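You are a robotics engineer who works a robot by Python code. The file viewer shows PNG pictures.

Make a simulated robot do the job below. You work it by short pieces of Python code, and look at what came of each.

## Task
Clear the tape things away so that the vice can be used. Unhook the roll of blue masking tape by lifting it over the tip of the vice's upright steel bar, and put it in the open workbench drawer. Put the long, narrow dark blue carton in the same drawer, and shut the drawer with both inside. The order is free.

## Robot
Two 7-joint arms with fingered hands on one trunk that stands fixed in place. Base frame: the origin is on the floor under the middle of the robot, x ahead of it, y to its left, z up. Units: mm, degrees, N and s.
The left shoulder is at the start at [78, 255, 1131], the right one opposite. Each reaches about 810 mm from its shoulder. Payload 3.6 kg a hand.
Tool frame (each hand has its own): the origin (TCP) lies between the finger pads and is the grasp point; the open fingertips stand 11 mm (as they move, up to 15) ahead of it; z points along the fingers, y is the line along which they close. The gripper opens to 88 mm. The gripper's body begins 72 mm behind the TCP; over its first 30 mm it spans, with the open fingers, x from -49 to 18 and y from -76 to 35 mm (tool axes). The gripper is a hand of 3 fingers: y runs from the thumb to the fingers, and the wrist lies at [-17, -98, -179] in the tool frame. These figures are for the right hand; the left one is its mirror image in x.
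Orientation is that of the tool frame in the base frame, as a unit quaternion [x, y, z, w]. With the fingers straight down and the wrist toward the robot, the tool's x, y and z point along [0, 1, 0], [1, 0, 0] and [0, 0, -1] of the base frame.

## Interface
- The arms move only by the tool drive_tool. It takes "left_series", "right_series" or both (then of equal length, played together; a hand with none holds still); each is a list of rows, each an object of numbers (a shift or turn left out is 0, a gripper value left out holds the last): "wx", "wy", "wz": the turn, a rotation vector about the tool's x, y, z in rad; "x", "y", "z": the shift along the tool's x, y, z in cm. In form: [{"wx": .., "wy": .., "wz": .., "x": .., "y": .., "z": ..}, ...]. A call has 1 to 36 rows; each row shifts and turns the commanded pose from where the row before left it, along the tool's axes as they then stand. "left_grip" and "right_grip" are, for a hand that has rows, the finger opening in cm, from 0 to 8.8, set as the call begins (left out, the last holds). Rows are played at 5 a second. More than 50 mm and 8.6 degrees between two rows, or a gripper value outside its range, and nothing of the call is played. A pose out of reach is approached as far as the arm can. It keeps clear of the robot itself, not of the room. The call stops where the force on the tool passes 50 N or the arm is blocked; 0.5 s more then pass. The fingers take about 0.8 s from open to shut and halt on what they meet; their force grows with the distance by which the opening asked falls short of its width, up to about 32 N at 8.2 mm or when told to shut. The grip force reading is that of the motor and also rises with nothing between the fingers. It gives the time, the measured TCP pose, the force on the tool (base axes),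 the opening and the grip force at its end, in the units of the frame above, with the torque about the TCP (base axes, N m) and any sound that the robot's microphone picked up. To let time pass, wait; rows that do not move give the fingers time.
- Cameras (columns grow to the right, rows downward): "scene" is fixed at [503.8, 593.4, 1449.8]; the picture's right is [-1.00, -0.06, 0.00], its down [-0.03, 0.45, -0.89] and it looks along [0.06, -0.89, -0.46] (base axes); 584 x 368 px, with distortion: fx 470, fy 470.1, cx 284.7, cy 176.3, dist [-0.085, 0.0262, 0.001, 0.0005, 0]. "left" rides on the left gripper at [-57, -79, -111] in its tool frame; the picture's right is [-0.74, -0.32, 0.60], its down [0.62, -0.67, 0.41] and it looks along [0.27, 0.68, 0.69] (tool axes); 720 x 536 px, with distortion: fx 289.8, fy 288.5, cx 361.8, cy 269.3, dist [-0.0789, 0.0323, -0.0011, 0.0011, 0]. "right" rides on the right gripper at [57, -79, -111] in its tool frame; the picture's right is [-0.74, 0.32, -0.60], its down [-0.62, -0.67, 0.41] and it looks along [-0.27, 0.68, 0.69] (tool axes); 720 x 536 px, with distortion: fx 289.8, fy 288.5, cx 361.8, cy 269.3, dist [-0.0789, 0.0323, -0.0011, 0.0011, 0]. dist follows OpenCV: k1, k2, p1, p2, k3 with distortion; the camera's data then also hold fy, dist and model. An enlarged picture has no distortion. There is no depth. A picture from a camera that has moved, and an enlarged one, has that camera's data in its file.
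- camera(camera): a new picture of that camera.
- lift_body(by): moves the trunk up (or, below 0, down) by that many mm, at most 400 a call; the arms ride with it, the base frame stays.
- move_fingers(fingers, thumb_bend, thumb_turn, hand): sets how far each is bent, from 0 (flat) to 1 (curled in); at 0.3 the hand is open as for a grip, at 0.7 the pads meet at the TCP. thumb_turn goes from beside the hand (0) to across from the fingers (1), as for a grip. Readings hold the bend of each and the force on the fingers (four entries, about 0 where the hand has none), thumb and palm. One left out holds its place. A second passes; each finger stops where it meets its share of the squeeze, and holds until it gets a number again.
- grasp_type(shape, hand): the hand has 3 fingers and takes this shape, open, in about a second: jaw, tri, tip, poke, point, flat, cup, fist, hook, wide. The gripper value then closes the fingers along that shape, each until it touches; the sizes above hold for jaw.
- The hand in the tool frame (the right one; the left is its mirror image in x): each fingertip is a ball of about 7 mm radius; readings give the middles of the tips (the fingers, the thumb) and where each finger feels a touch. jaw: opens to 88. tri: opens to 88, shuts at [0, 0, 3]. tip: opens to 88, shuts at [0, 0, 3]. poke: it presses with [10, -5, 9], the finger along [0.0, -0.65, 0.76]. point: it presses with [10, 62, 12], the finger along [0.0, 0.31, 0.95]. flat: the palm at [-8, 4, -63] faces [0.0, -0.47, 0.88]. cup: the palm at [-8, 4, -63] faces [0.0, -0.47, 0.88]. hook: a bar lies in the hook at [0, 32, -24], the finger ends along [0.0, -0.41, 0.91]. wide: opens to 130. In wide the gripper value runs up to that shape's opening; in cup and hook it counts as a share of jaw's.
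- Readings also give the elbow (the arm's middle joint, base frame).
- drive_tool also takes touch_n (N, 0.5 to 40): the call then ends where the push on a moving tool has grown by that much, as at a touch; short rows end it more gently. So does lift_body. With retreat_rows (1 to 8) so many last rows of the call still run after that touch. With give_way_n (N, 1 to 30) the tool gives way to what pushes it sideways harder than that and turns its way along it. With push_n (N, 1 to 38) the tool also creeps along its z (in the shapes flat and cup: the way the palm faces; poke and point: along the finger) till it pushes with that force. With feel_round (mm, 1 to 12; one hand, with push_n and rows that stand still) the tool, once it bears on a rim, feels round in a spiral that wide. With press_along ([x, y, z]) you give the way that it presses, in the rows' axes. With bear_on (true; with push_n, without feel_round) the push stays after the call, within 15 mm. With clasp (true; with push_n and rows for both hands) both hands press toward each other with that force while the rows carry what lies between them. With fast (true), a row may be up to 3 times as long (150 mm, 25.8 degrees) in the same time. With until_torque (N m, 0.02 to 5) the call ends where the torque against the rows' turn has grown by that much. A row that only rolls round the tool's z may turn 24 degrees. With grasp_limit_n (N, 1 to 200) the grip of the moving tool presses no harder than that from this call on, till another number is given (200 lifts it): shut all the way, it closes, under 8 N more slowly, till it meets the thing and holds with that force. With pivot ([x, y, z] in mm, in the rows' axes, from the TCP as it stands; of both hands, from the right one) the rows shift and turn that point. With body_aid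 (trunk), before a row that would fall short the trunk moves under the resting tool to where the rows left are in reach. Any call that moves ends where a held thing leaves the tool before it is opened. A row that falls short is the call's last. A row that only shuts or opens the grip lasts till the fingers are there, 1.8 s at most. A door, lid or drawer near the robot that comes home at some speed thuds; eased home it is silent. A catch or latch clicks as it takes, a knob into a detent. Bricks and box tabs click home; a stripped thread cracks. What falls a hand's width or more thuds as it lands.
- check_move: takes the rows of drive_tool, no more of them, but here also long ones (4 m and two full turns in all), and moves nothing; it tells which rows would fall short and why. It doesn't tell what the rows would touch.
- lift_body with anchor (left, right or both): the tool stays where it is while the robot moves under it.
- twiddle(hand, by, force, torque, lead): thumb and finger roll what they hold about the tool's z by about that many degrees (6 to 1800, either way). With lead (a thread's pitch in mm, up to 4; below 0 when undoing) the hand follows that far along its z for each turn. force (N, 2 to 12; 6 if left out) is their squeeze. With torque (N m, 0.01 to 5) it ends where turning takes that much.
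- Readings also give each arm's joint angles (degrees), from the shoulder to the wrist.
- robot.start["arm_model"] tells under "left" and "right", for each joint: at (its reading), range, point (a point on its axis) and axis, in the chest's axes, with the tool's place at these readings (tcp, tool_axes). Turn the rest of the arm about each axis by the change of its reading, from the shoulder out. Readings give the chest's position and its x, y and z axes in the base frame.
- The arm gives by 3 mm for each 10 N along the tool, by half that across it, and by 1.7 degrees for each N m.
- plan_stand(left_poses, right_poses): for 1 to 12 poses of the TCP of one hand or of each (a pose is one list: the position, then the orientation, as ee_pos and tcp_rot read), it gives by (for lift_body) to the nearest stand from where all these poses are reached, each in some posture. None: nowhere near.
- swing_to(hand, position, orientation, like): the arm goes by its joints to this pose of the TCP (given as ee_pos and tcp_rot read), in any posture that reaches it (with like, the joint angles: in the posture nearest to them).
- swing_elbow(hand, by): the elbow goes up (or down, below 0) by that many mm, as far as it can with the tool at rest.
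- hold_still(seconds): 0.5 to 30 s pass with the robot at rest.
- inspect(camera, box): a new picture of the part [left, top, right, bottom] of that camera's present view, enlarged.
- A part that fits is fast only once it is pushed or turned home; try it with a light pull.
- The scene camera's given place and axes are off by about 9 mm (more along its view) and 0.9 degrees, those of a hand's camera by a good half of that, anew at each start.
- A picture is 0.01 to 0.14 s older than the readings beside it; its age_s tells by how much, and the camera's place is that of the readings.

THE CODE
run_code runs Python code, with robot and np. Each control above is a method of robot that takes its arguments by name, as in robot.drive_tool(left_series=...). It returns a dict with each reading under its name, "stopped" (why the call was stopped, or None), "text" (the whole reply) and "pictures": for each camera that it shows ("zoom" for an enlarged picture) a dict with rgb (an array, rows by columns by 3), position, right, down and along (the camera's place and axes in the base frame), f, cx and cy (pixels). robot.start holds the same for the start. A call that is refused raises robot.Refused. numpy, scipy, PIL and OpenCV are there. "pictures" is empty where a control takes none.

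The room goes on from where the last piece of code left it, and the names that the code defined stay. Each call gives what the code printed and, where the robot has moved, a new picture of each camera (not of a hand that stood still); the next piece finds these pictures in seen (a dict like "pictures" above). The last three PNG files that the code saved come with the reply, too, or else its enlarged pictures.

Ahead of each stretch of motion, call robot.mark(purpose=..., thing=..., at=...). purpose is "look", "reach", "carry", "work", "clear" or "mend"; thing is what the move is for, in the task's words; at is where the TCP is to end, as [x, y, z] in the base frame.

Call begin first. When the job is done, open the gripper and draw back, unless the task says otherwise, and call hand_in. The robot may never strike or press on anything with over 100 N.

Request:
begin()

```text
The code runs in /workdir/runs/start0.
clock: 0.0
left_ee_pos: [539.2, -1.8, 1124.3]
left_tcp_rot: [0.707, 0.707, 0.0, -0.001]
left_wrist_force: [0.6, 0.4, -0.5]
left_torque: [0.01, -0.03, 0.02]
left_gripper_width: 87.4
left_finger_force: 0.1
left_shape: jaw
left_bend: [0.3, 0.3, 0.97]
left_finger forces: [0.1, 0.1, 0.0, 0.1, 0.1, 0.0]
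left_fingertips: [[-9.9, 51.5, 4.0], [10.1, 51.3, 2.9], [-0.3, -50.7, 1.2]]
left_joint angles: [96.9, 3.1, -54.1, 90.2, 46.1, -115.6, 63.7]
left_elbow: [390.9, 250.7, 1139.3]
right_ee_pos: [395.3, -414.6, 1131.5]
right_tcp_rot: [0.707, 0.707, -0.001, 0.0]
right_wrist_force: [0.0, 0.2, 0.1]
right_torque: [-0.02, 0.0, -0.01]
right_gripper_width: 87.7
right_finger_force: 0.0
right_shape: jaw
right_bend: [0.3, 0.3, 0.97]
right_finger forces: [0.1, 0.0, 0.0, 0.0, 0.0, 0.0]
right_fingertips: [[9.1, 51.3, 2.8], [-9.7, 51.2, 3.1], [-0.2, -50.5, 0.3]]
right_joint angles: [17.5, 89.6, 31.4, 124.5, 91.4, -92.9, 34.3]
right_elbow: [100.9, -564.0, 1145.0]
trunk travel left (down, up): [-275.0, 482.0]
chest position: [62.2, -0.9, 1133.5]
chest axes: [[0.9881, 0.0, -0.154], [0.0002, 1.0, 0.0014], [0.154, -0.0014, 0.9881]]
at 0 s; pictures: scene, right, left
```

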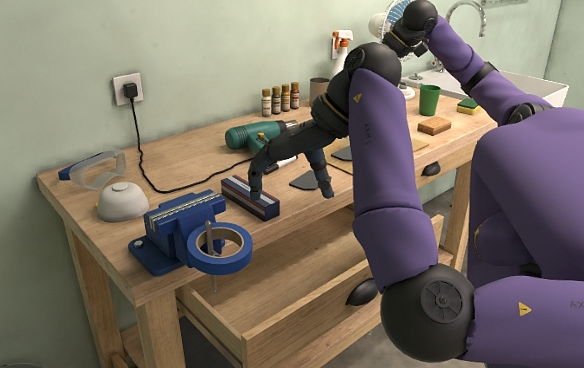

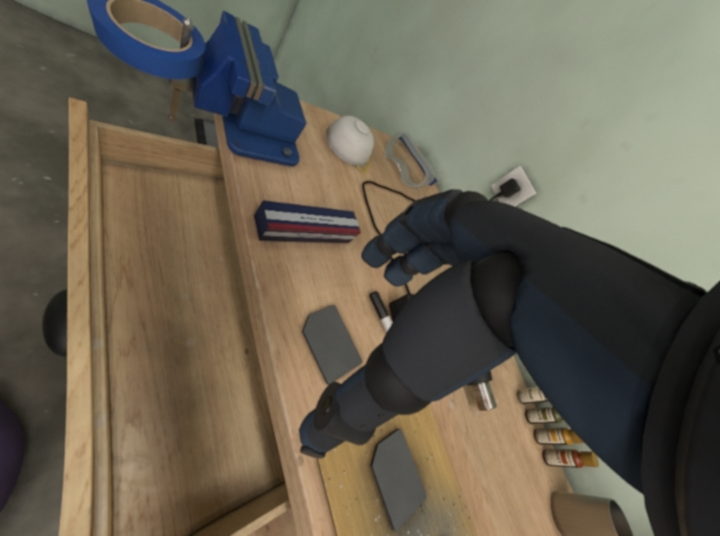

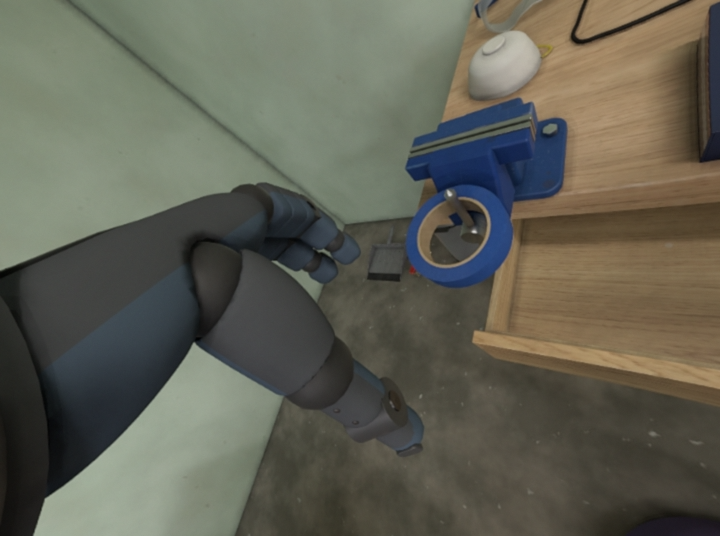

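```python
import numpy as np, cv2
from PIL import Image
S=robot.start
print(S.keys())
for k,p in S['pictures'].items():
    print(k,{a:(b if a!='rgb' else b.shape) for a,b in p.items()})
print(S['arm_model'])
z1=robot.inspect(camera='scene',box=[120,170,300,310])
z2=robot.inspect(camera='left',box=[380,90,580,310])
z3=robot.inspect(camera='right',box=[70,0,380,260])
for z in (z1,z2,z3):
    p=z['pictures']['zoom'];print({a:(b if a!='rgb' else b.shape) for a,b in p.items()})
```

```text
dict_keys(['stopped', 'text', 'clock', 'left_ee_pos', 'left_tcp_rot', 'left_wrist_force', 'left_torque', 'left_gripper_width', 'left_finger_force', 'left_shape', 'left_bend', 'left_finger forces', 'left_fingertips', 'left_joint angles', 'left_elbow', 'right_ee_pos', 'right_tcp_rot', 'right_wrist_force', 'right_torque', 'right_gripper_width', 'right_finger_force', 'right_shape', 'right_bend', 'right_finger forces', 'right_fingertips', 'right_joint angles', 'right_elbow', 'trunk travel left (down, up)', 'chest position', 'chest axes', 'pictures', 'arm_model'])
scene {'position': array([ 503.8,  593.4, 1449.8]), 'right': array([-0.998 , -0.0628,  0.    ]), 'down': array([-0.0286,  0.4547, -0.8902]), 'along': array([ 0.0559, -0.8884, -0.4556]), 'f': 470.0, 'cx': 284.7, 'cy': 176.3, 'fy': 470.1, 'dist': array([-0.085 ,  0.0262,  0.001 ,  0.0005,  0.    ]), 'model': 'radial', 'age_s': 0.04, 'rgb': (368, 584, 3)}
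right {'position': array([ 316.3, -357.3, 1243.2]), 'right': array([ 0.319 , -0.7346,  0.5989]), 'down': array([-0.6662, -0.6232, -0.4095]), 'along': array([ 0.6741, -0.2684, -0.6882]), 'f': 289.8, 'cx': 361.8, 'cy': 269.3, 'fy': 288.5, 'dist': array([-0.0789,  0.0323, -0.0011,  0.0011,  0.    ]), 'model': 'radial', 'age_s': 0.023, 'rgb': (536, 720, 3)}
left {'position': array([ 460.7,  -60.5, 1235.1]), 'right': array([-0.3183, -0.7345, -0.5994]), 'down': array([-0.6665,  0.623 , -0.4095]), 'along': array([ 0.6742,  0.2691, -0.6878]), 'f': 289.8, 'cx': 361.8, 'cy': 269.3, 'fy': 288.5, 'dist': array([-0.0789,  0.0323, -0.0011,  0.0011,  0.    ]), 'model': 'radial', 'age_s': 0.042, 'rgb': (536, 720, 3)}
{'left': {'at': [96.9, 3.09, -54.06, 90.16, 46.11, -115.57, 63.71], 'range': [[-66.0, 170.0], [-23.0, 147.0], [-147.0, 147.0], [2.0, 144.0], [-164.0, 164.0], [-115.0, 115.0], [-172.0, 172.0]], 'point': [[16.2, 188.1, 0.2], [16.2, 256.1, 0.1], [109.0, 261.2, 11.6], [324.6, 249.4, 55.7], [350.5, 176.4, 113.6], [344.2, 18.2, 228.8], [383.7, 18.2, 190.6]], 'axis': [[-0.0002, -1.0, 0.0013], [-0.1234, 0.0014, 0.9924], [-0.9909, -0.0538, -0.1231], [0.1311, -0.5872, -0.7988], [0.0321, 0.8078, -0.5885], [-0.6232, -0.4442, -0.6436], [-0.7187, 0.0007, 0.6953]], 'slides': [False, False, False, False, False, False, False], 'tcp': [468.7, 1.3, 67.3], 'tool_axes': [[-0.0005, 1.0, -0.0015], [0.9878, 0.0007, 0.1555], [0.1555, -0.0015, -0.9878]]}, 'right': {'at': [17.52, 89.57, 31.45, 124.45, 91.44, -92.85, 34.26], 'range': [[-66.0, 170.0], [-23.0, 147.0], [-147.0, 147.0], [2.0, 144.0], [-164.0, 164.0], [-115.0, 115.0], [-172.0, 172.0]], 'point': [[16.2, -185.0, 0.7], [16.1, -253.1, 0.8], [16.3, -346.7, 0.3], [35.9, -565.2, 21.0], [96.3, -537.3, 91.2], [201.7, -427.0, 214.0], [241.2, -427.2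, 175.8]], 'axis': [[-0.0002, -1.0, 0.0013], [-0.9526, -0.0002, -0.3042], [0.0021, -1.0, -0.0058], [-0.7565, -0.0054, 0.654], [0.5381, 0.5632, 0.6271], [0.3906, -0.8259, 0.4066], [0.7193, -0.0019, -0.6947]], 'slides': [False, False, False, False, False, False, False], 'tcp': [326.3, -410.7, 52.5], 'tool_axes': [[0.0007, 1.0, -0.0021], [0.9877, -0.0004, 0.1563], [0.1563, -0.0022, -0.9877]]}}
{'position': array([ 503.8,  593.4, 1449.8]), 'right': array([-0.998 , -0.0628,  0.    ]), 'down': array([-0.0286,  0.4547, -0.8902]), 'along': array([ 0.0559, -0.8884, -0.4556]), 'f': 1229.8, 'cx': 490.8, 'cy': 16.7, 'age_s': 0.04, 'rgb': (372, 584, 3)}
{'position': array([ 460.7,  -60.5, 1235.1]), 'right': array([-0.3183, -0.7345, -0.5994]), 'down': array([-0.6665,  0.623 , -0.4095]), 'along': array([ 0.6742,  0.2691, -0.6878]), 'f': 678.4, 'cx': 71.8, 'cy': 440.1, 'age_s': 0.042, 'rgb': (540, 720, 3)}
{'position': array([ 316.3, -357.3, 1243.2]), 'right': array([ 0.319 , -0.7346,  0.5989]), 'down': array([-0.6662, -0.6232, -0.4095]), 'along': array([ 0.6741, -0.2684, -0.6882]), 'f': 570.8, 'cx': 644.4, 'cy': 558.2, 'age_s': 0.023, 'rgb': (540, 720, 3)}
at 0 s; pictures: 002_zoom.png, 003_zoom.png, 004_zoom.png
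```

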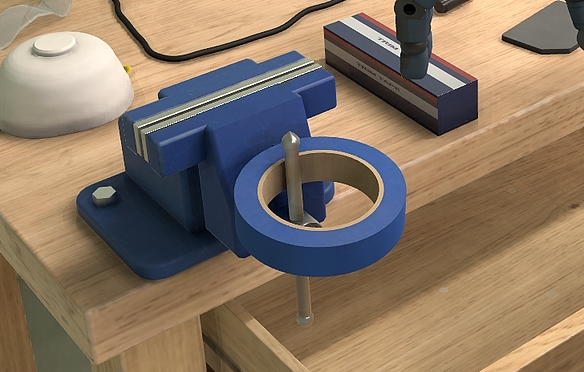

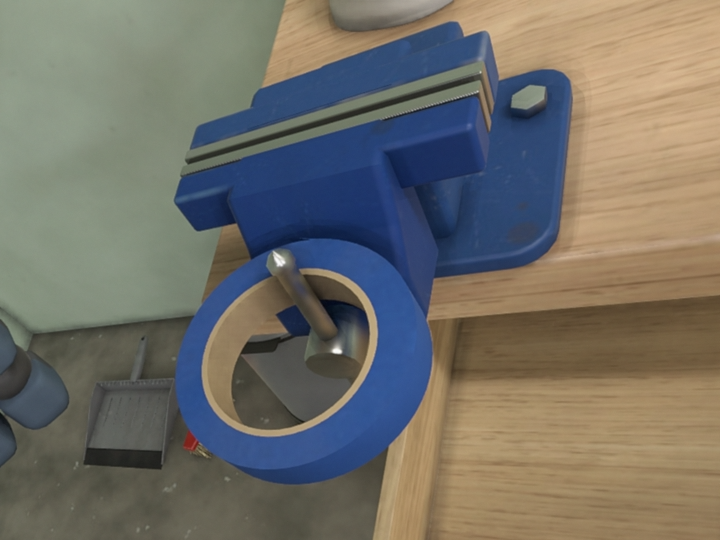

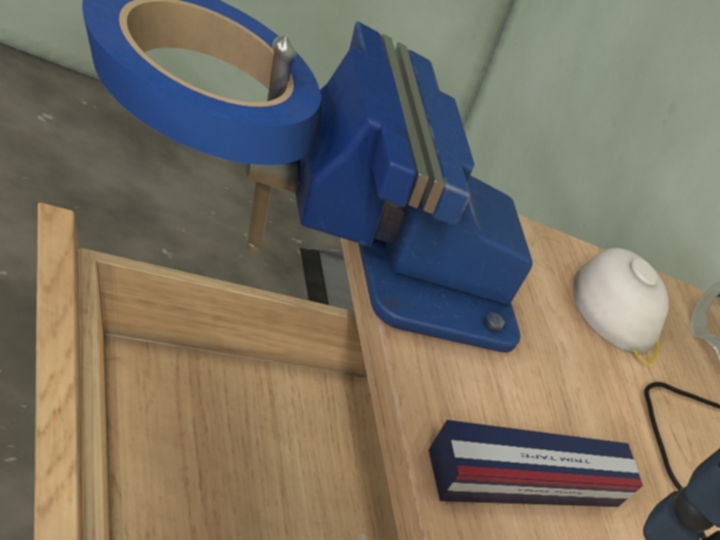

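```python
from scipy.spatial.transform import Rotation as Rot
from scipy.optimize import least_squares
def K(p): return np.array([[p['f'],0,p['cx']],[0,p.get('fy',p['f']),p['cy']],[0,0,1.]])
def ray(p,uv):
    d=p.get('dist',np.zeros(5))
    n=cv2.undistortPointsIter(np.array([[uv]],float),K(p),np.array(d,float),None,None,(3,50,1e-9))[0,0]
    v=n[0]*p['right']+n[1]*p['down']+p['along']
    return np.array(p['position'],float),v/np.linalg.norm(v)
def proj(p,X):
    X=np.atleast_2d(X).astype(float)-p['position']
    c=np.stack([X@p['right'],X@p['down'],X@p['along']],1)
    return cv2.projectPoints(c,np.zeros(3),np.zeros(3),K(p),np.array(p.get('dist',np.zeros(5)),float))[0][:,0]
def tri(*obs):
    A=np.zeros((3,3));b=np.zeros(3);rs=[]
    for p,uv in obs:
        o,v=ray(p,uv);M=np.eye(3)-np.outer(v,v);A+=M;b+=M@o;rs.append((o,M))
    X=np.linalg.solve(A,b)
    return X.round(1),[round(float(np.linalg.norm(M@(X-o))),1) for o,M in rs]
def onz(p,uv,z):
    o,v=ray(p,uv);return (o+v*(z-o[2])/v[2]).round(1)
def zoom(cam,box): return robot.inspect(camera=cam,box=box)['pictures']['zoom']
P0=S['pictures']; Z1,Z2,Z3=[z['pictures']['zoom'] for z in (z1,z2,z3)]
print('bar tip',tri((Z1,(291,134)),(Z2,(279,258)),(Z3,(284,41))))
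print('bar tip LR',tri((Z2,(279,258)),(Z3,(284,41))))
print('bar bottom',tri((Z1,(305,322)),(Z3,(255,249))))
print('bolt',tri((Z2,(529,97)),(Z3,(496,321))))
A1=zoom('scene',[175,205,275,300]);A2=zoom('left',[395,170,525,300]);A3=zoom('right',[80,0,220,130])
```

```text
bar tip (array([ 684.2,  -96.8, 1005.5]), [3.4, 3.2, 0.6])
bar tip LR (array([ 686.7,  -96.8, 1005.6]), [1.5, 1.5])
bar bottom (array([685.9, -96.7, 842.9]), [3.3, 3.3])
bolt (array([ 761.3, -264.8,  899.5]), [1.3, 1.3])
at 0 s; pictures: 005_zoom.png, 006_zoom.png, 007_zoom.png
```

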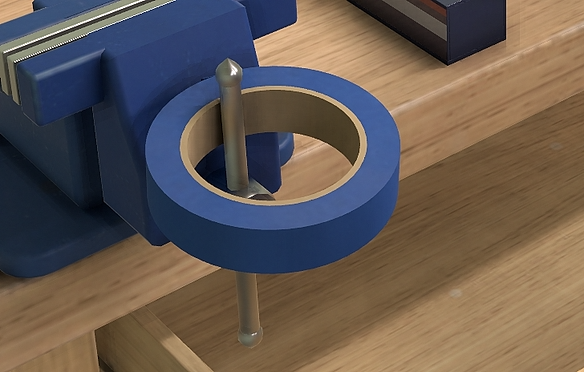

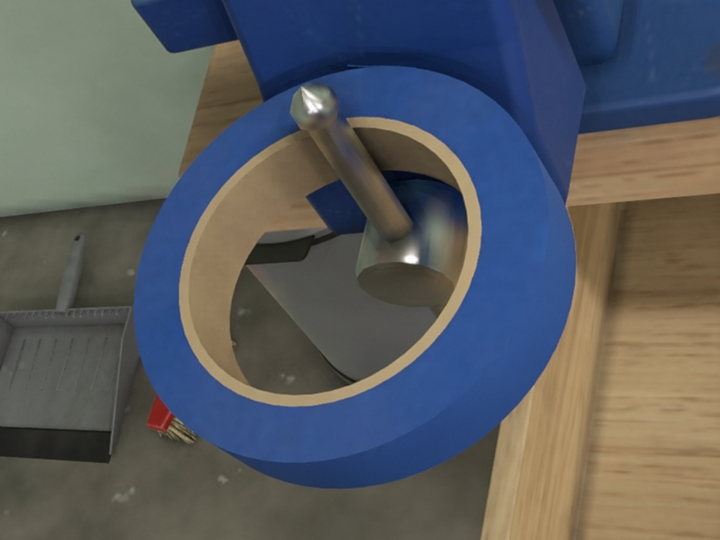

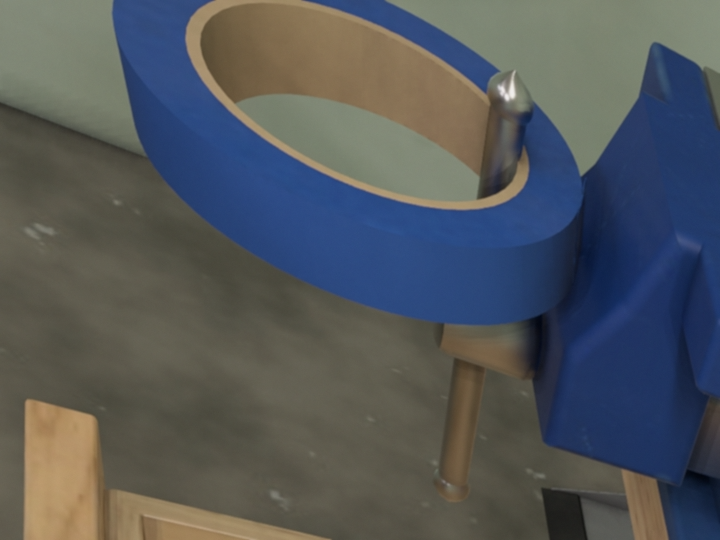

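```python
def circ(c,n,r,N=720):
    n=n/np.linalg.norm(n);a=np.cross(n,[0,1,0]);a/=np.linalg.norm(a);b=np.cross(n,a)
    t=np.linspace(0,2*np.pi,N,endpoint=False)
    return c+r*(np.outer(np.cos(t),a)+np.outer(np.sin(t),b))
core={ 'A1':[(180,148),(367,141),(270,86),(265,206),(200,186),(340,183),(330,97)],
 'A2':[(179,297),(482,225),(385,118),(295,406),(215,197),(205,370),(420,360),(455,155)],
 'A3':[(186,35),(455,209),(529,168),(300,162),(420,42),(225,100)]}
outer={'A1':[(146,152),(400,145),(275,66),(262,230),(180,204),(360,203),(360,86)],
 'A2':[(134,300),(395,66),(305,462),(550,235),(180,180),(170,405),(480,375)],
 'A3':[(113,15),(583,195),(490,247),(250,170),(440,22),(150,88)]}
low={'A1':[(262,273),(330,261),(190,256)],'A2':[(335,488),(480,438),(560,330)],'A3':[(485,324),(300,282),(160,172)]}
PP={'A1':A1,'A2':A2,'A3':A3}
def res(x,names):
    c=x[:3];n=np.array([x[3],x[4],1.]);n/=np.linalg.norm(n);out=[]
    for i,k in enumerate(names):
        for pts,C in ((core[k],circ(c,n,x[5])),(outer[k],circ(c,n,x[6])),(low[k],circ(c-n*x[7],n,x[6]))):
            uv=proj(PP[k],C)+x[8+2*i:10+2*i]
            for q in pts: out.append(np.min(np.linalg.norm(uv-q,axis=1)))
    out+=list(x[8:]*0.08)
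    return np.array(out)
for names in (['A1','A2','A3'],['A2','A3']):
    r=least_squares(res,np.r_[660,-97,975,0,0,40,55,25,np.zeros(2*len(names))],args=(names,),diff_step=None,x_scale=np.r_[1,1,1,.01,.01,1,1,1,np.ones(2*len(names))])
    print(r.x.round(2),np.sqrt(np.mean(r.fun**2)))
B1=zoom('scene',[210,160,300,230]);B2=zoom('right',[240,170,380,270]);B3=zoom('left',[600,0,720,200])
```

```text
[ 6.6704e+02 -7.1110e+01  9.8007e+02 -9.0000e-02  7.0000e-02  4.1520e+01
  5.6350e+01  2.5460e+01  1.9140e+01  4.6500e+00  7.2600e+00 -5.3400e+00
 -6.2200e+00  4.5900e+00] 1.3447644636517062
[ 6.7047e+02 -7.1230e+01  9.7951e+02 -9.0000e-02  8.0000e-02  4.1960e+01
  5.6930e+01  2.5550e+01  1.2960e+01  1.4300e+00 -1.5640e+01  3.1600e+00] 1.369714455801819
at 0 s; pictures: 008_zoom.png, 009_zoom.png, 010_zoom.png
```

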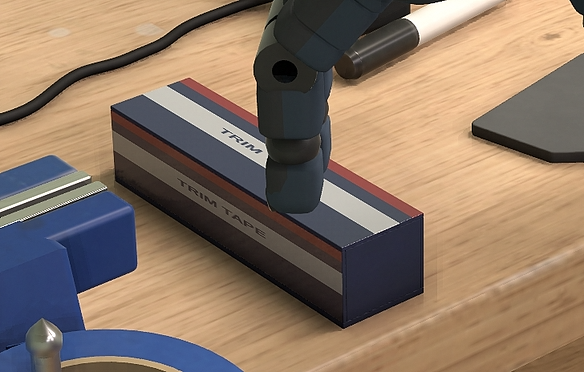

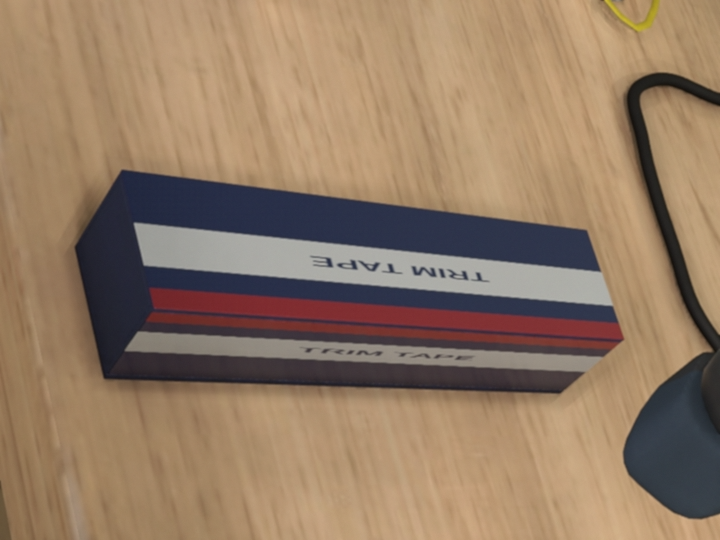

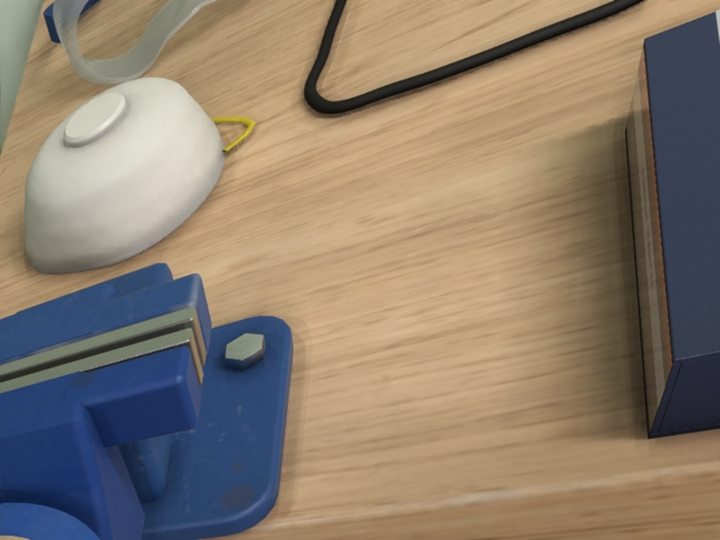

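```python
print('carton top near-left',tri((B1,(342,237)),(B2,(123,171)),(B3,(675,361))))
print('carton top near-right',tri((B1,(423,213)),(B2,(154,311))))
print('carton top far-left',tri((B1,(111,105)),(B2,(586,230)),(B3,(645,40))))
print('carton top far-right',tri((B1,(189,78)),(B2,(624,339))))
print('carton bot near-left',tri((B1,(343,328)),(B2,(76,246)),(B3,(649,437))))
print('carton bot near-right',tri((B1,(423,292)),(B2,(105,378))))
C1=zoom('scene',[160,260,330,368]);C2=zoom('left',[450,180,720,420]);C3=zoom('right',[30,70,260,300])
```

```text
carton top near-left (array([ 609.2, -301.2,  920.9]), [4.4, 1.0, 3.8])
carton top near-right (array([ 576.5, -332.1,  916.8]), [4.0, 4.0])
carton top far-left (array([ 728.6, -418.8,  920.2]), [5.4, 2.0, 3.9])
carton top far-right (array([ 695.6, -450.5,  918.9]), [4.2, 4.2])
carton bot near-left (array([ 610.5, -301.4,  878.7]), [6.5, 1.9, 4.6])
carton bot near-right (array([ 577.2, -331.9,  877.3]), [4.5, 4.5])
at 0 s; pictures: 011_zoom.png, 012_zoom.png, 013_zoom.png
```

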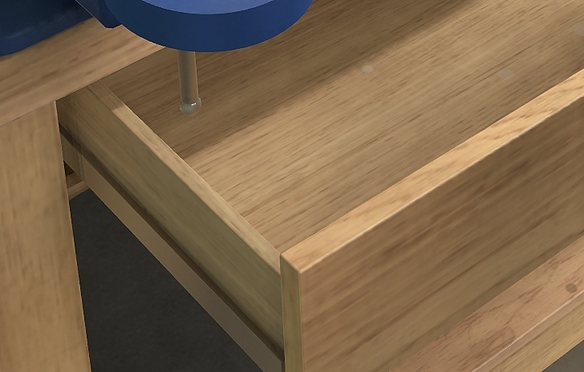

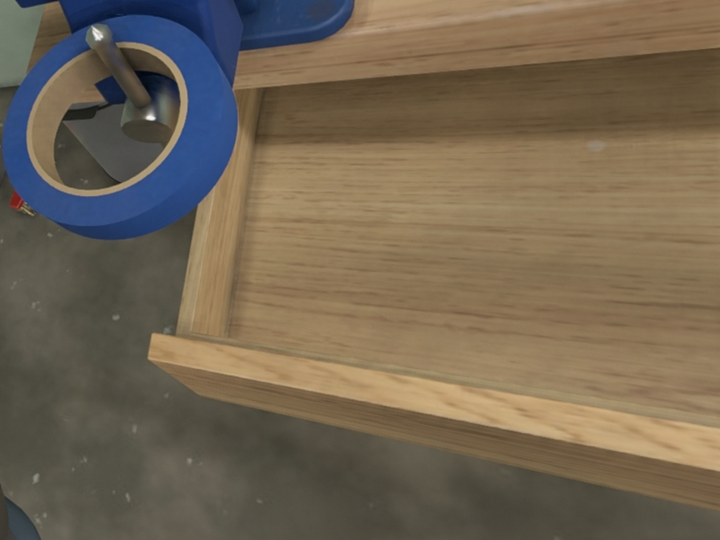

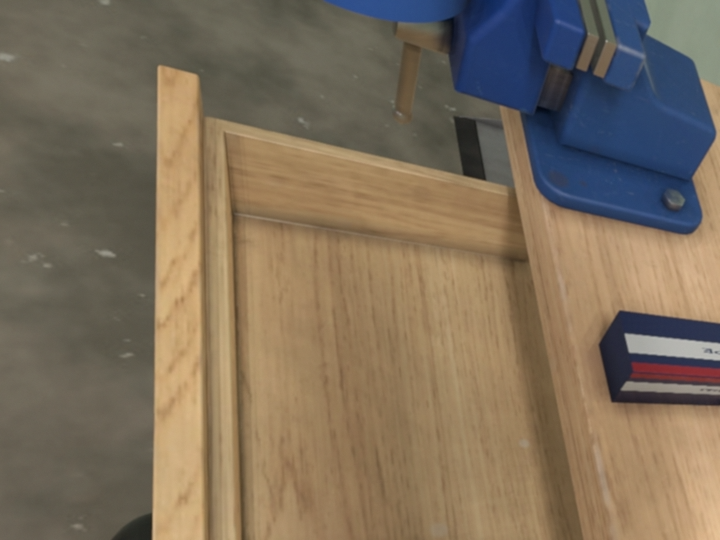

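```python
D1=zoom('scene',[300,190,440,330]);D2=zoom('right',[0,240,320,536]);D3=zoom('scene',[340,110,540,290])
```

```text
at 0 s; pictures: 014_zoom.png, 015_zoom.png, 016_zoom.png
```

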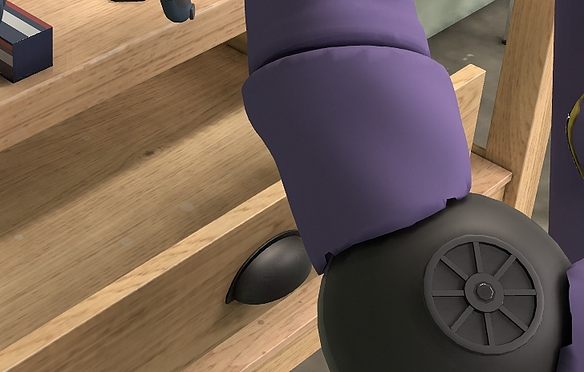

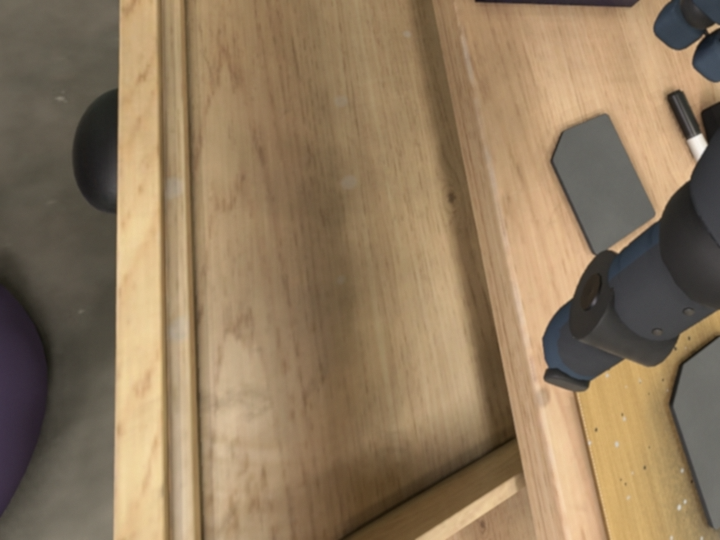

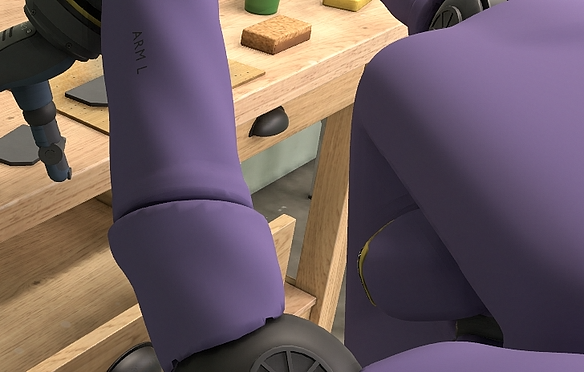

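```python
print('front top outer left corner',tri((C1,(299,272)),(C2,(148,358)),(C3,(158,66))))
print('front top inner left corner',tri((C1,(281,254)),(C2,(152,334)),(C3,(198,74))))
print('side inner top corner', tri((C2,(190,335)),(C3,(224,131))))
print('front bottom outer left', [onz(C2,(198,394),z) for z in (700,720,740)])
for z in (800,810,820,830):
    print(z,'front outer edge',onz(C3,(158,66),z),onz(C3,(153,535),z),onz(D2,(114,535),z),'right end',onz(D1,(486,70),z),onz(D1,(472,64),z))
print('floor spot',tri((C2,(596,147)),(C3,(524,443)),(C1,(368,69))))
print('floor spot',tri((C2,(596,147)),(C3,(524,443))))
print('floor spot2',tri((D2,(340,101)),(C1,(505,75))))
for z in (875,880):
    print(z,'bench edge',onz(C3,(520,120),z),onz(C3,(610,535),z),onz(D2,(555,535),z),onz(C2,(360,22),z))
```

```text
front top outer left corner (array([612. ,  -1.5, 819.8]), [3.7, 3.0, 0.8])
front top inner left corner (array([623.7, -13. , 820.7]), [4.5, 2.4, 2.1])
side inner top corner (array([622.7, -30.6, 792.8]), [0.3, 0.3])
front bottom outer left [array([615.2,  -1.4, 700. ]), array([609.4,  -3.7, 720. ]), array([603.6,  -5.9, 740. ])]
800 front outer edge [626.8  15.3 800. ] [ 401.  -211.5  800. ] [ 236.1 -376.9  800. ] right end [ 151.9 -469.5  800. ] [ 163.2 -480.1  800. ]
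810 front outer edge [619.8   6.9 810. ] [ 399.1 -214.8  810. ] [ 237.9 -376.4  810. ] right end [ 157.3 -453.1  810. ] [ 168.4 -463.6  810. ]
820 front outer edge [612.8  -1.5 820. ] [ 397.1 -218.1  820. ] [ 239.7 -376.   820. ] right end [ 162.7 -436.7  820. ] [ 173.7 -447.   820. ]
830 front outer edge [605.8  -9.9 830. ] [ 395.2 -221.3  830. ] [ 241.5 -375.5  830. ] right end [ 168.1 -420.4  830. ] [ 178.9 -430.5  830. ]
floor spot (array([ 607.1, -293.4,  715.8]), [3.1, 3.1, 5.9])
floor spot (array([ 608.2, -293.9,  720.3]), [0.0, 0.0])
floor spot2 (array([ 508. , -292.9,  713.6]), [4.2, 4.2])
875 bench edge [ 735.  -148.9  875. ] [ 506.1 -384.3  875. ] [ 306.5 -578.9  875. ] [ 686.8 -219.1  875. ]
880 bench edge [ 729.3 -151.7  880. ] [ 503.5 -383.9  880. ] [ 306.7 -575.9  880. ] [ 683.7 -216.9  880. ]
at 0 s; pictures: none, as the robot has not moved
```

```python
U=np.array([1,-1,0])/2**.5;V=np.array([1,1,0])/2**.5;Zv=np.array([0,0,1.])
def W(u,v,z): return u*U+v*V+z*Zv
def uvz(X): X=np.array(X,float);return np.array([X@U,X@V,X[2]]).round(1)
R0=np.array([[0,1,0],[1,0,0],[0,0,-1.]]).T
def ori(yaw,pitch=0,roll=0):
    # pitch>0: fingers lean toward tool +y (forward)
    return Rot.from_euler('z',yaw,degrees=True).as_matrix()@R0@Rot.from_euler('x',-pitch,degrees=True).as_matrix()@Rot.from_euler('y',roll,degrees=True).as_matrix()
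def pose(p,R): return list(map(float,p))+list(map(float,Rot.from_matrix(R).as_quat()))
print(ori(0,20).round(2))
print('divider floor',uvz(onz(D2,(345,538),719)),uvz(onz(D2,(515,440),719)))
print('floor front-left',uvz(onz(C3,(233,213),719)),uvz(onz(C3,(525,262),719)),uvz(onz(C2,(228,335),719)))
print('handle',tri((D1,(275,275)),(D2,(100,150))), uvz(onz(D2,(73,150),770)))
print('vice jaw corner',uvz(tri((Z2,(483,63)),(Z3,(444,180)),(Z1,(319,62)))[0]))
print('bench under edge',[uvz(onz(C2,(400,77),z)) for z in (830,840,850)])
Lp=[pose(W(476,422,962),ori(-45)),pose(W(476,422,1050),ori(-45)),pose(W(503,290,900),ori(-45)),pose(W(553,290,733),ori(-45))]
Rp=[pose(W(727,196,900),ori(45)),pose(W(727,196,980),ori(45)),pose(W(550,100,900),ori(-45)),pose(W(550,100,742),ori(-45))]
print(robot.plan_stand(left_poses=Lp)['text'])
print(robot.plan_stand(right_poses=Rp)['text'])
print(robot.plan_stand(left_poses=Lp,right_poses=Rp)['text'])
```

```text
[[ 0.    0.94  0.34]
 [ 1.    0.    0.  ]
 [ 0.    0.34 -0.94]]
divider floor [ 539.8 -178.9  719. ] [ 671. -180.  719.]
floor front-left [463.8 413.9 719. ] [666.2 414.2 719. ] [482.1 414.2 719. ]
handle (array([ 380.5, -211.4,  751. ]), [1.4, 1.4]) [410.1 116.5 770. ]
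vice jaw corner [ 631.8  343.3 1006. ]
bench under edge [array([630.2, 314. , 830. ]), array([623.8, 313.2, 840. ]), array([617.4, 312.5, 850. ])]
by: -200.0
by: -100.0
by: -100.0
at 0 s; pictures: scene
```

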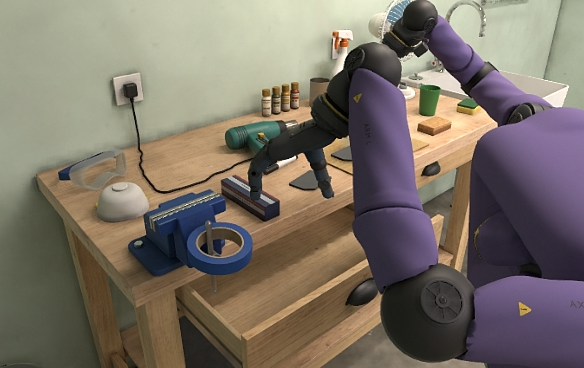

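```python
from scipy.spatial.transform import Slerp
from scipy.interpolate import CubicSpline, PchipInterpolator
last=S
def cur(h,r=None):
    r=r or last
    return np.array(r[h+'_ee_pos'],float),Rot.from_quat(r[h+'_tcp_rot']).as_matrix()
def torows(poses):
    rows=[]
    for (p0,Ra),(p1,Rb) in zip(poses[:-1],poses[1:]):
        t=Ra.T@(p1-p0)/10;w=Rot.from_matrix(Ra.T@Rb).as_rotvec()
        rows.append(dict(x=float(t[0]),y=float(t[1]),z=float(t[2]),wx=float(w[0]),wy=float(w[1]),wz=float(w[2])))
    return rows
def path(start,wps,step=35,ang=7,n=None,ease=True,blend=25):
    # polyline through waypoints with rounded corners, eased speed
    ps=[start]+list(wps);P=[];Q=[]
    for (p0,Ra),(p1,Rb) in zip(ps[:-1],ps[1:]):
        w=Rot.from_matrix(Ra.T@Rb).as_rotvec()
        L=max(np.linalg.norm(p1-p0),np.degrees(np.linalg.norm(w))*step/ang,1)
        for s in np.linspace(0,1,int(np.ceil(L))+1)[:-1]:
            P.append(p0+(p1-p0)*s);Q.append(Rot.from_matrix(Ra@Rot.from_rotvec(w*s).as_matrix()).as_quat())
    P.append(ps[-1][0]);Q.append(Rot.from_matrix(ps[-1][1]).as_quat())
    P=np.array(P);Q=np.array(Q)
    for i in range(1,len(Q)):
        if Q[i]@Q[i-1]<0:Q[i]*=-1
    N=len(P)-1
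    if n is None: n=int(np.ceil(N/step))+(2 if ease else 0)
    wt=np.ones(n)
    if ease and n>=4: wt[0]=wt[-1]=.35;wt[1]=wt[-2]=.75
    s=np.r_[0,np.cumsum(wt)]/wt.sum()*N
    out=[]
    for x in s:
        i=int(round(x));k=min(blend,i,N-i)
        q=Q[i-k:i+k+1].mean(0)
        out.append((P[i-k:i+k+1].mean(0),Rot.from_quat(q).as_matrix()))
    return out
def rows(h,wps,**k): return torows(path(cur(h),wps,**k))
def show(r,hs=('left','right')):
    print('stopped',r['stopped'],'clock',r.get('clock'))
    for h in hs:
        if h+'_ee_pos' in r:
            p,Rm=cur(h,r)
            print(h,'uvz',uvz(p),'xyz',p,'yaw',round(np.degrees(np.arctan2(Rm[1,1],Rm[0,1])),1),'z',Rm[:,2].round(3),'F',r[h+'_wrist_force'],'T',r[h+'_torque'],'w',r[h+'_gripper_width'],'ff',r[h+'_finger_force'],r[h+'_finger forces'],'q',r[h+'_joint angles'],'elb',r[h+'_elbow'])
def lw(l): return [(np.array(x[:3]),Rot.from_quat(x[3:]).as_matrix()) for x in l]
print(robot.check_move(left_series=torows([cur('left')]+lw([Lp[1],Lp[0],Lp[1],pose(W(500,290,1050),ori(-45)),Lp[2],Lp[3]])))['text'])
print(robot.check_move(right_series=torows([cur('right')]+lw([Rp[1],Rp[0],Rp[1],pose(W(550,100,980),ori(-45)),Rp[2],Rp[3]])))['text'])
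```

```text
left hand would fall short: row 6 (row 6: joint 2 at its end (1 is at the shoulder); short by 39.0 mm and 0.0 degrees; the last pose is in reach with the trunk moved by -150.0 mm; with body_aid the robot looks for a place from which the rows are in reach)
left fingertips at the last pose, as now bent (base frame): [[624.0, -228.0, 732.0], [638.0, -214.0, 732.0], [559.0, -149.0, 734.0]]
every row is in reach
right fingertips at the last pose, as now bent (base frame): [[503.0, -345.0, 741.0], [489.0, -359.0, 740.0], [424.0, -280.0, 742.0]]
at 0 s; pictures: scene
```

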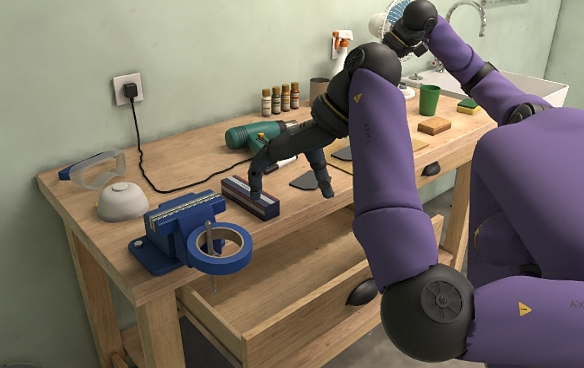

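```python
Rg=ori(-45,6.5)
g=W(477,422,963)
pre=g-Rg[:,2]*55
rw=rows('left',[(pre,Rg)],step=35,ang=7)
print(len(rw),robot.check_move(left_series=rw)['text'])
robot.mark(purpose='reach',thing='roll of blue masking tape',at=list(map(float,g)))
last=robot.drive_tool(left_series=rw,left_grip=4.6)
show(last);print(last['left_fingertips'])
```

```text
9 every row is in reach
left fingertips at the last pose, as now bent (base frame): [[659.0, -76.0, 1022.0], [673.0, -62.0, 1022.0], [594.0, 2.0, 1013.0]]
stopped None clock 3.0
left uvz [ 469.4  421.5 1018.6] xyz [ 630.   -33.9 1018.6] yaw -44.6 z [ 0.081 -0.081 -0.993] F [0.2, 0.4, 0.7] T [-0.01, 0.0, 0.02] w 45.9 ff 0.1 [0.0, 0.1, 0.1, 0.1, 0.0, 0.0] q [89.3, 9.4, -63.5, 73.3, 62.7, -68.2, 13.9] elb [387.2, 280.3, 1094.0]
right uvz [ 572.6  -13.9 1131.7] xyz [ 395.1 -414.7 1131.7] yaw 0.0 z [-0.001  0.001 -1.   ] F [0.2, -0.7, 0.0] T [0.03, 0.03, -0.01] w 87.7 ff 0.1 [0.0, 0.0, 0.0, 0.1, 0.0, 0.0] q [17.5, 89.3, 31.4, 124.5, 91.3, -93.0, 34.2] elb [100.9, -564.0, 1145.0]
[[-9.7, 30.5, 4.2], [10.0, 30.3, 3.3], [0.9, -30.6, 3.5]]
at 3 s; pictures: scene, left
```

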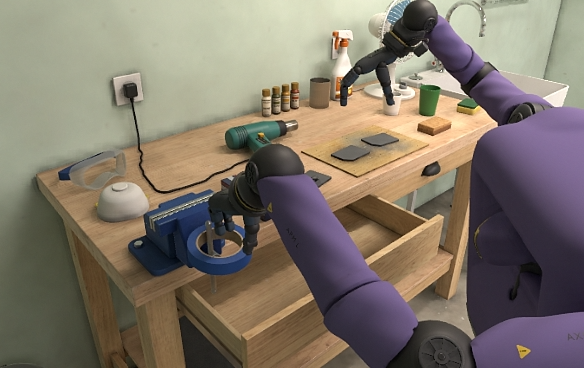

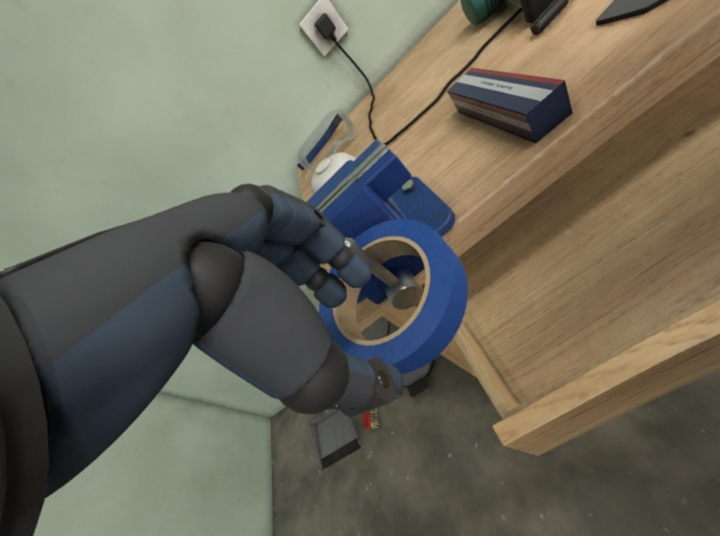

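```python
P1=dict(seen)
E1=zoom('left',[300,200,490,390]);E2=zoom('scene',[170,180,290,290]);E3=zoom('left',[430,50,600,170])
from PIL import ImageDraw
def overlay(p,sets,name):
    im=Image.fromarray(np.array(p['rgb'],np.uint8));d=ImageDraw.Draw(im)
    for X,col,rad in sets:
        for q in proj(p,X): d.ellipse([q[0]-rad,q[1]-rad,q[0]+rad,q[1]+rad],fill=col)
    im.save(name)
c=np.array([668,-71,980.]);n=np.array([-.09,.075,1]);n/=np.linalg.norm(n)
def tips(h):
    p,Rm=cur(h);return p+np.array(last[h+'_fingertips'])@Rm.T
sets=[(circ(c,n,41.7,60),'red',1),(circ(c,n,56.5,60),'yellow',1),(circ(c-25.5*n,n,56.5,60),'cyan',1),(tips('left'),'lime',3),([[685.5,-97,1006]],'magenta',3)]
overlay(E1,sets,'o1.png');overlay(E2,sets,'o2.png');overlay(E3,[],'o3.png')
```

```text
at 3 s; pictures: o1.png, o2.png, o3.png
```

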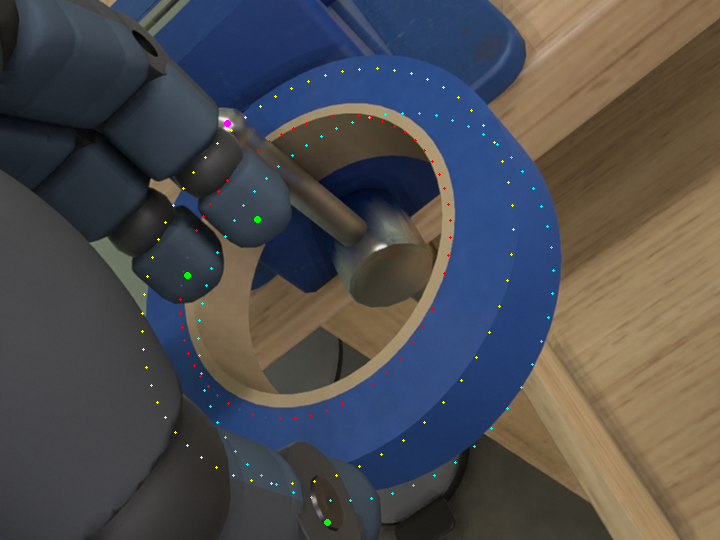

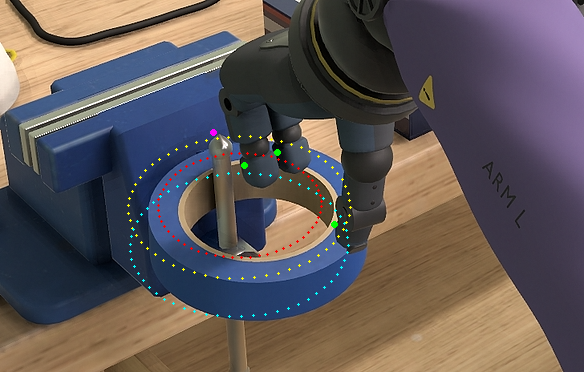

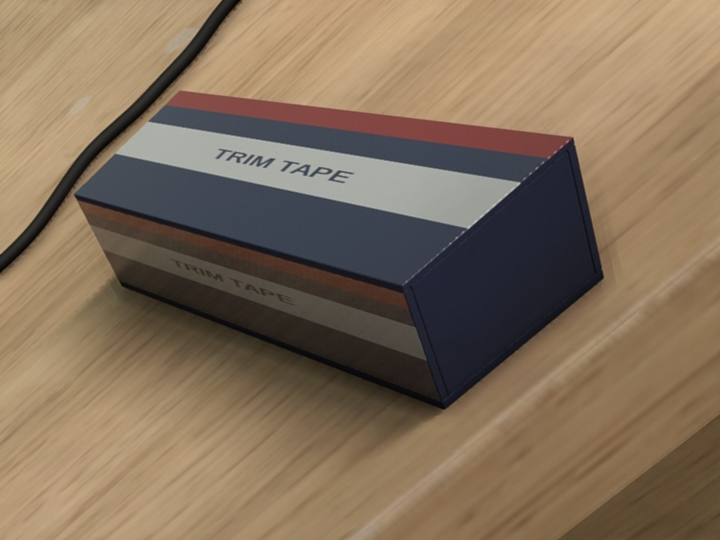

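```python
core['E1']=[(355,103),(455,215),(285,407),(186,325),(420,125),(430,305),(360,382),(215,380),(290,122)]
outer['E1']=[(385,55),(147,310),(515,215),(470,95),(300,78),(470,352),(400,420)]
low['E1']=[(561,260),(500,418),(420,478)]
PP['E1']=E1
names=['A2','A3','E1']
def res2(x):
    r=res(x,names);r[-6:]*=4;return r
r=least_squares(res2,np.r_[668,-71,980,-.09,.07,41.5,56.5,25,np.zeros(6)],x_scale=np.r_[1,1,1,.01,.01,1,1,1,np.ones(6)])
print(r.x.round(2),uvz(r.x[:3]),np.sqrt(np.mean(r.fun**2)))
c=r.x[:3];n=np.array([r.x[3],r.x[4],1]);n/=np.linalg.norm(n)
e=U-n*(n@U);e/=np.linalg.norm(e)
g=c-e*47-n*12.5
print('grasp',uvz(g),uvz(n*100))
assert np.linalg.norm(g-W(477,422,963))<7
last=robot.drive_tool(left_series=rows('left',[(g,Rg)],step=15),touch_n=5)
show(last,['left'])
```

```text
[ 6.6587e+02 -7.2390e+01  9.8205e+02 -8.0000e-02  6.0000e-02  4.1430e+01
  5.5820e+01  2.6380e+01  3.9900e+00 -1.5300e+00 -8.0400e+00  6.5000e+00
  5.1000e-01 -4.8100e+00] [522.  419.7 982.1] 2.100447219508869
grasp [476.5 419.9 964.9] [-10.   -1.5  99.5]
stopped None clock 5.6
left uvz [476.  420.2 966.2] xyz [633.7 -39.4 966.2] yaw -45.1 z [ 0.08  -0.079 -0.994] F [-0.7, -0.3, -0.2] T [-0.02, 0.0, 0.01] w 45.9 ff 0.0 [0.0, 0.0, 0.0, 0.1, 0.0, 0.1] q [84.2, 8.7, -65.2, 71.8, 59.6, -63.4, 12.4] elb [385.6, 274.7, 1066.7]
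at 6 s; pictures: scene, left
```

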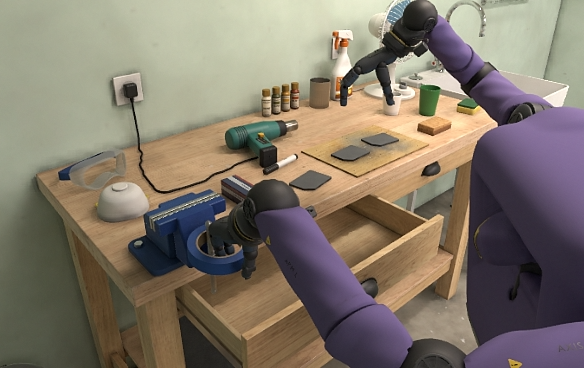

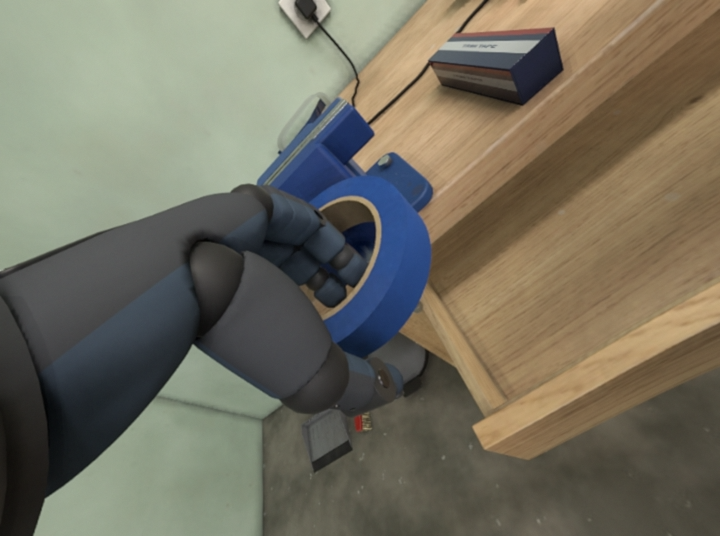

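```python
F1=zoom('left',[280,160,480,410]);F2=zoom('scene',[175,195,285,295])
sets=[(circ(c,n,41.5,60),'red',1),(circ(c,n,56,60),'yellow',1),(circ(c-26*n,n,56,60),'cyan',1),(tips('left'),'lime',3)]
overlay(F1,sets,'o1.png');overlay(F2,sets,'o2.png')
```

```text
at 6 s; pictures: o1.png, o2.png
```

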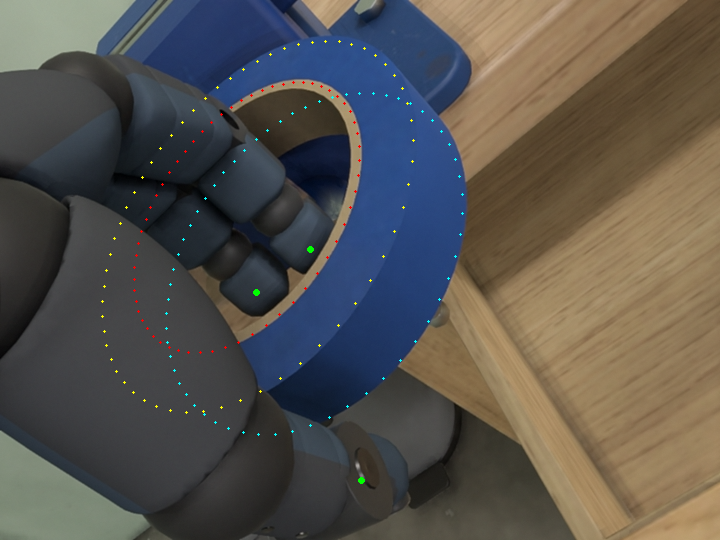

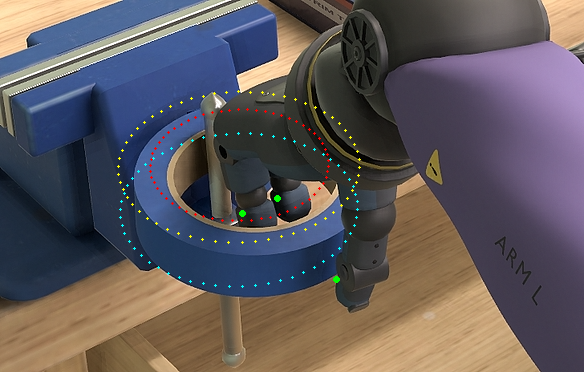

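```python
last=robot.drive_tool(left_series=[{}],left_grip=0.0,grasp_limit_n=28)
show(last,['left']);print(last['text'])
G1=zoom('left',[280,160,480,410]);G2=zoom('scene',[175,195,285,295])
sets=[(circ(c,n,41.5,60),'red',1),(circ(c,n,56,60),'yellow',1),(circ(c-26*n,n,56,60),'cyan',1),(tips('left'),'lime',3)]
overlay(G1,sets,'o1.png');overlay(G2,sets,'o2.png')
```

```text
stopped None clock 7.6
left uvz [475.8 420.5 966.3] xyz [633.8 -39.1 966.3] yaw -45.1 z [ 0.08  -0.079 -0.994] F [0.2, 0.5, -0.2] T [-0.05, -0.05, 0.01] w 13.2 ff 28.4 [13.4, 13.3, 0.1, 0.1, 26.5, 0.0] q [84.2, 8.8, -65.2, 71.8, 59.6, -63.3, 12.5] elb [385.6, 274.7, 1066.7]
clock: 7.6
left_ee_pos: [633.8, -39.1, 966.3]
left_tcp_rot: [0.923, 0.381, 0.022, 0.052]
left_wrist_force: [0.2, 0.5, -0.2]
left_mean force: [0.2, -0.45, 0.14]
left_torque: [-0.05, -0.05, 0.01]
left_gripper_width: 13.2
left_finger_force: 28.4
left_shape: jaw
left_bend: [0.64, 0.63, 1.0]
left_finger forces: [13.4, 13.3, 0.1, 0.1, 26.5, 0.0]
left_fingertips: [[-10.2, 14.2, 3.1], [11.0, 13.3, 2.6], [0.6, -15.9, 2.2]]
left_touch: [[-11.5, 9.6, 3.6], [11.2, 9.0, 3.4], [0.3, -10.0, 1.9]]
left_joint angles: [84.2, 8.8, -65.2, 71.8, 59.6, -63.3, 12.5]
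left_elbow: [385.6, 274.7, 1066.7]
right_ee_pos: [395.1, -414.7, 1131.6]
right_tcp_rot: [0.707, 0.707, 0.0, -0.001]
right_wrist_force: [-0.2, 0.7, 0.3]
right_mean force: [-0.08, -0.08, 0.08]
right_torque: [0.0, -0.01, 0.03]
right_gripper_width: 87.7
right_finger_force: 0.0
right_shape: jaw
right_bend: [0.3, 0.3, 0.97]
right_finger forces: [0.1, 0.1, 0.0, 0.1, 0.0, 0.0]
right_fingertips: [[9.1, 51.3, 2.8], [-9.7, 51.2, 3.1], [-0.2, -50.5, 0.3]]
right_joint angles: [17.5, 89.3, 31.4, 124.5, 91.3, -93.0, 34.2]
right_elbow: [99.7, -567.5, 1147.8]
left joints allow a turn about the tool's z of: [50.0, -100.0]
trunk travel left (down, up): [-275.0, 482.0]
chest position: [62.2, -1.6, 1133.6]
chest axes: [[0.9882, 0.0002, -0.1534], [0.0, 1.0, 0.0013], [0.1534, -0.0012, 0.9882]]
at 8 s; pictures: scene, left, o1.png, o2.png
```

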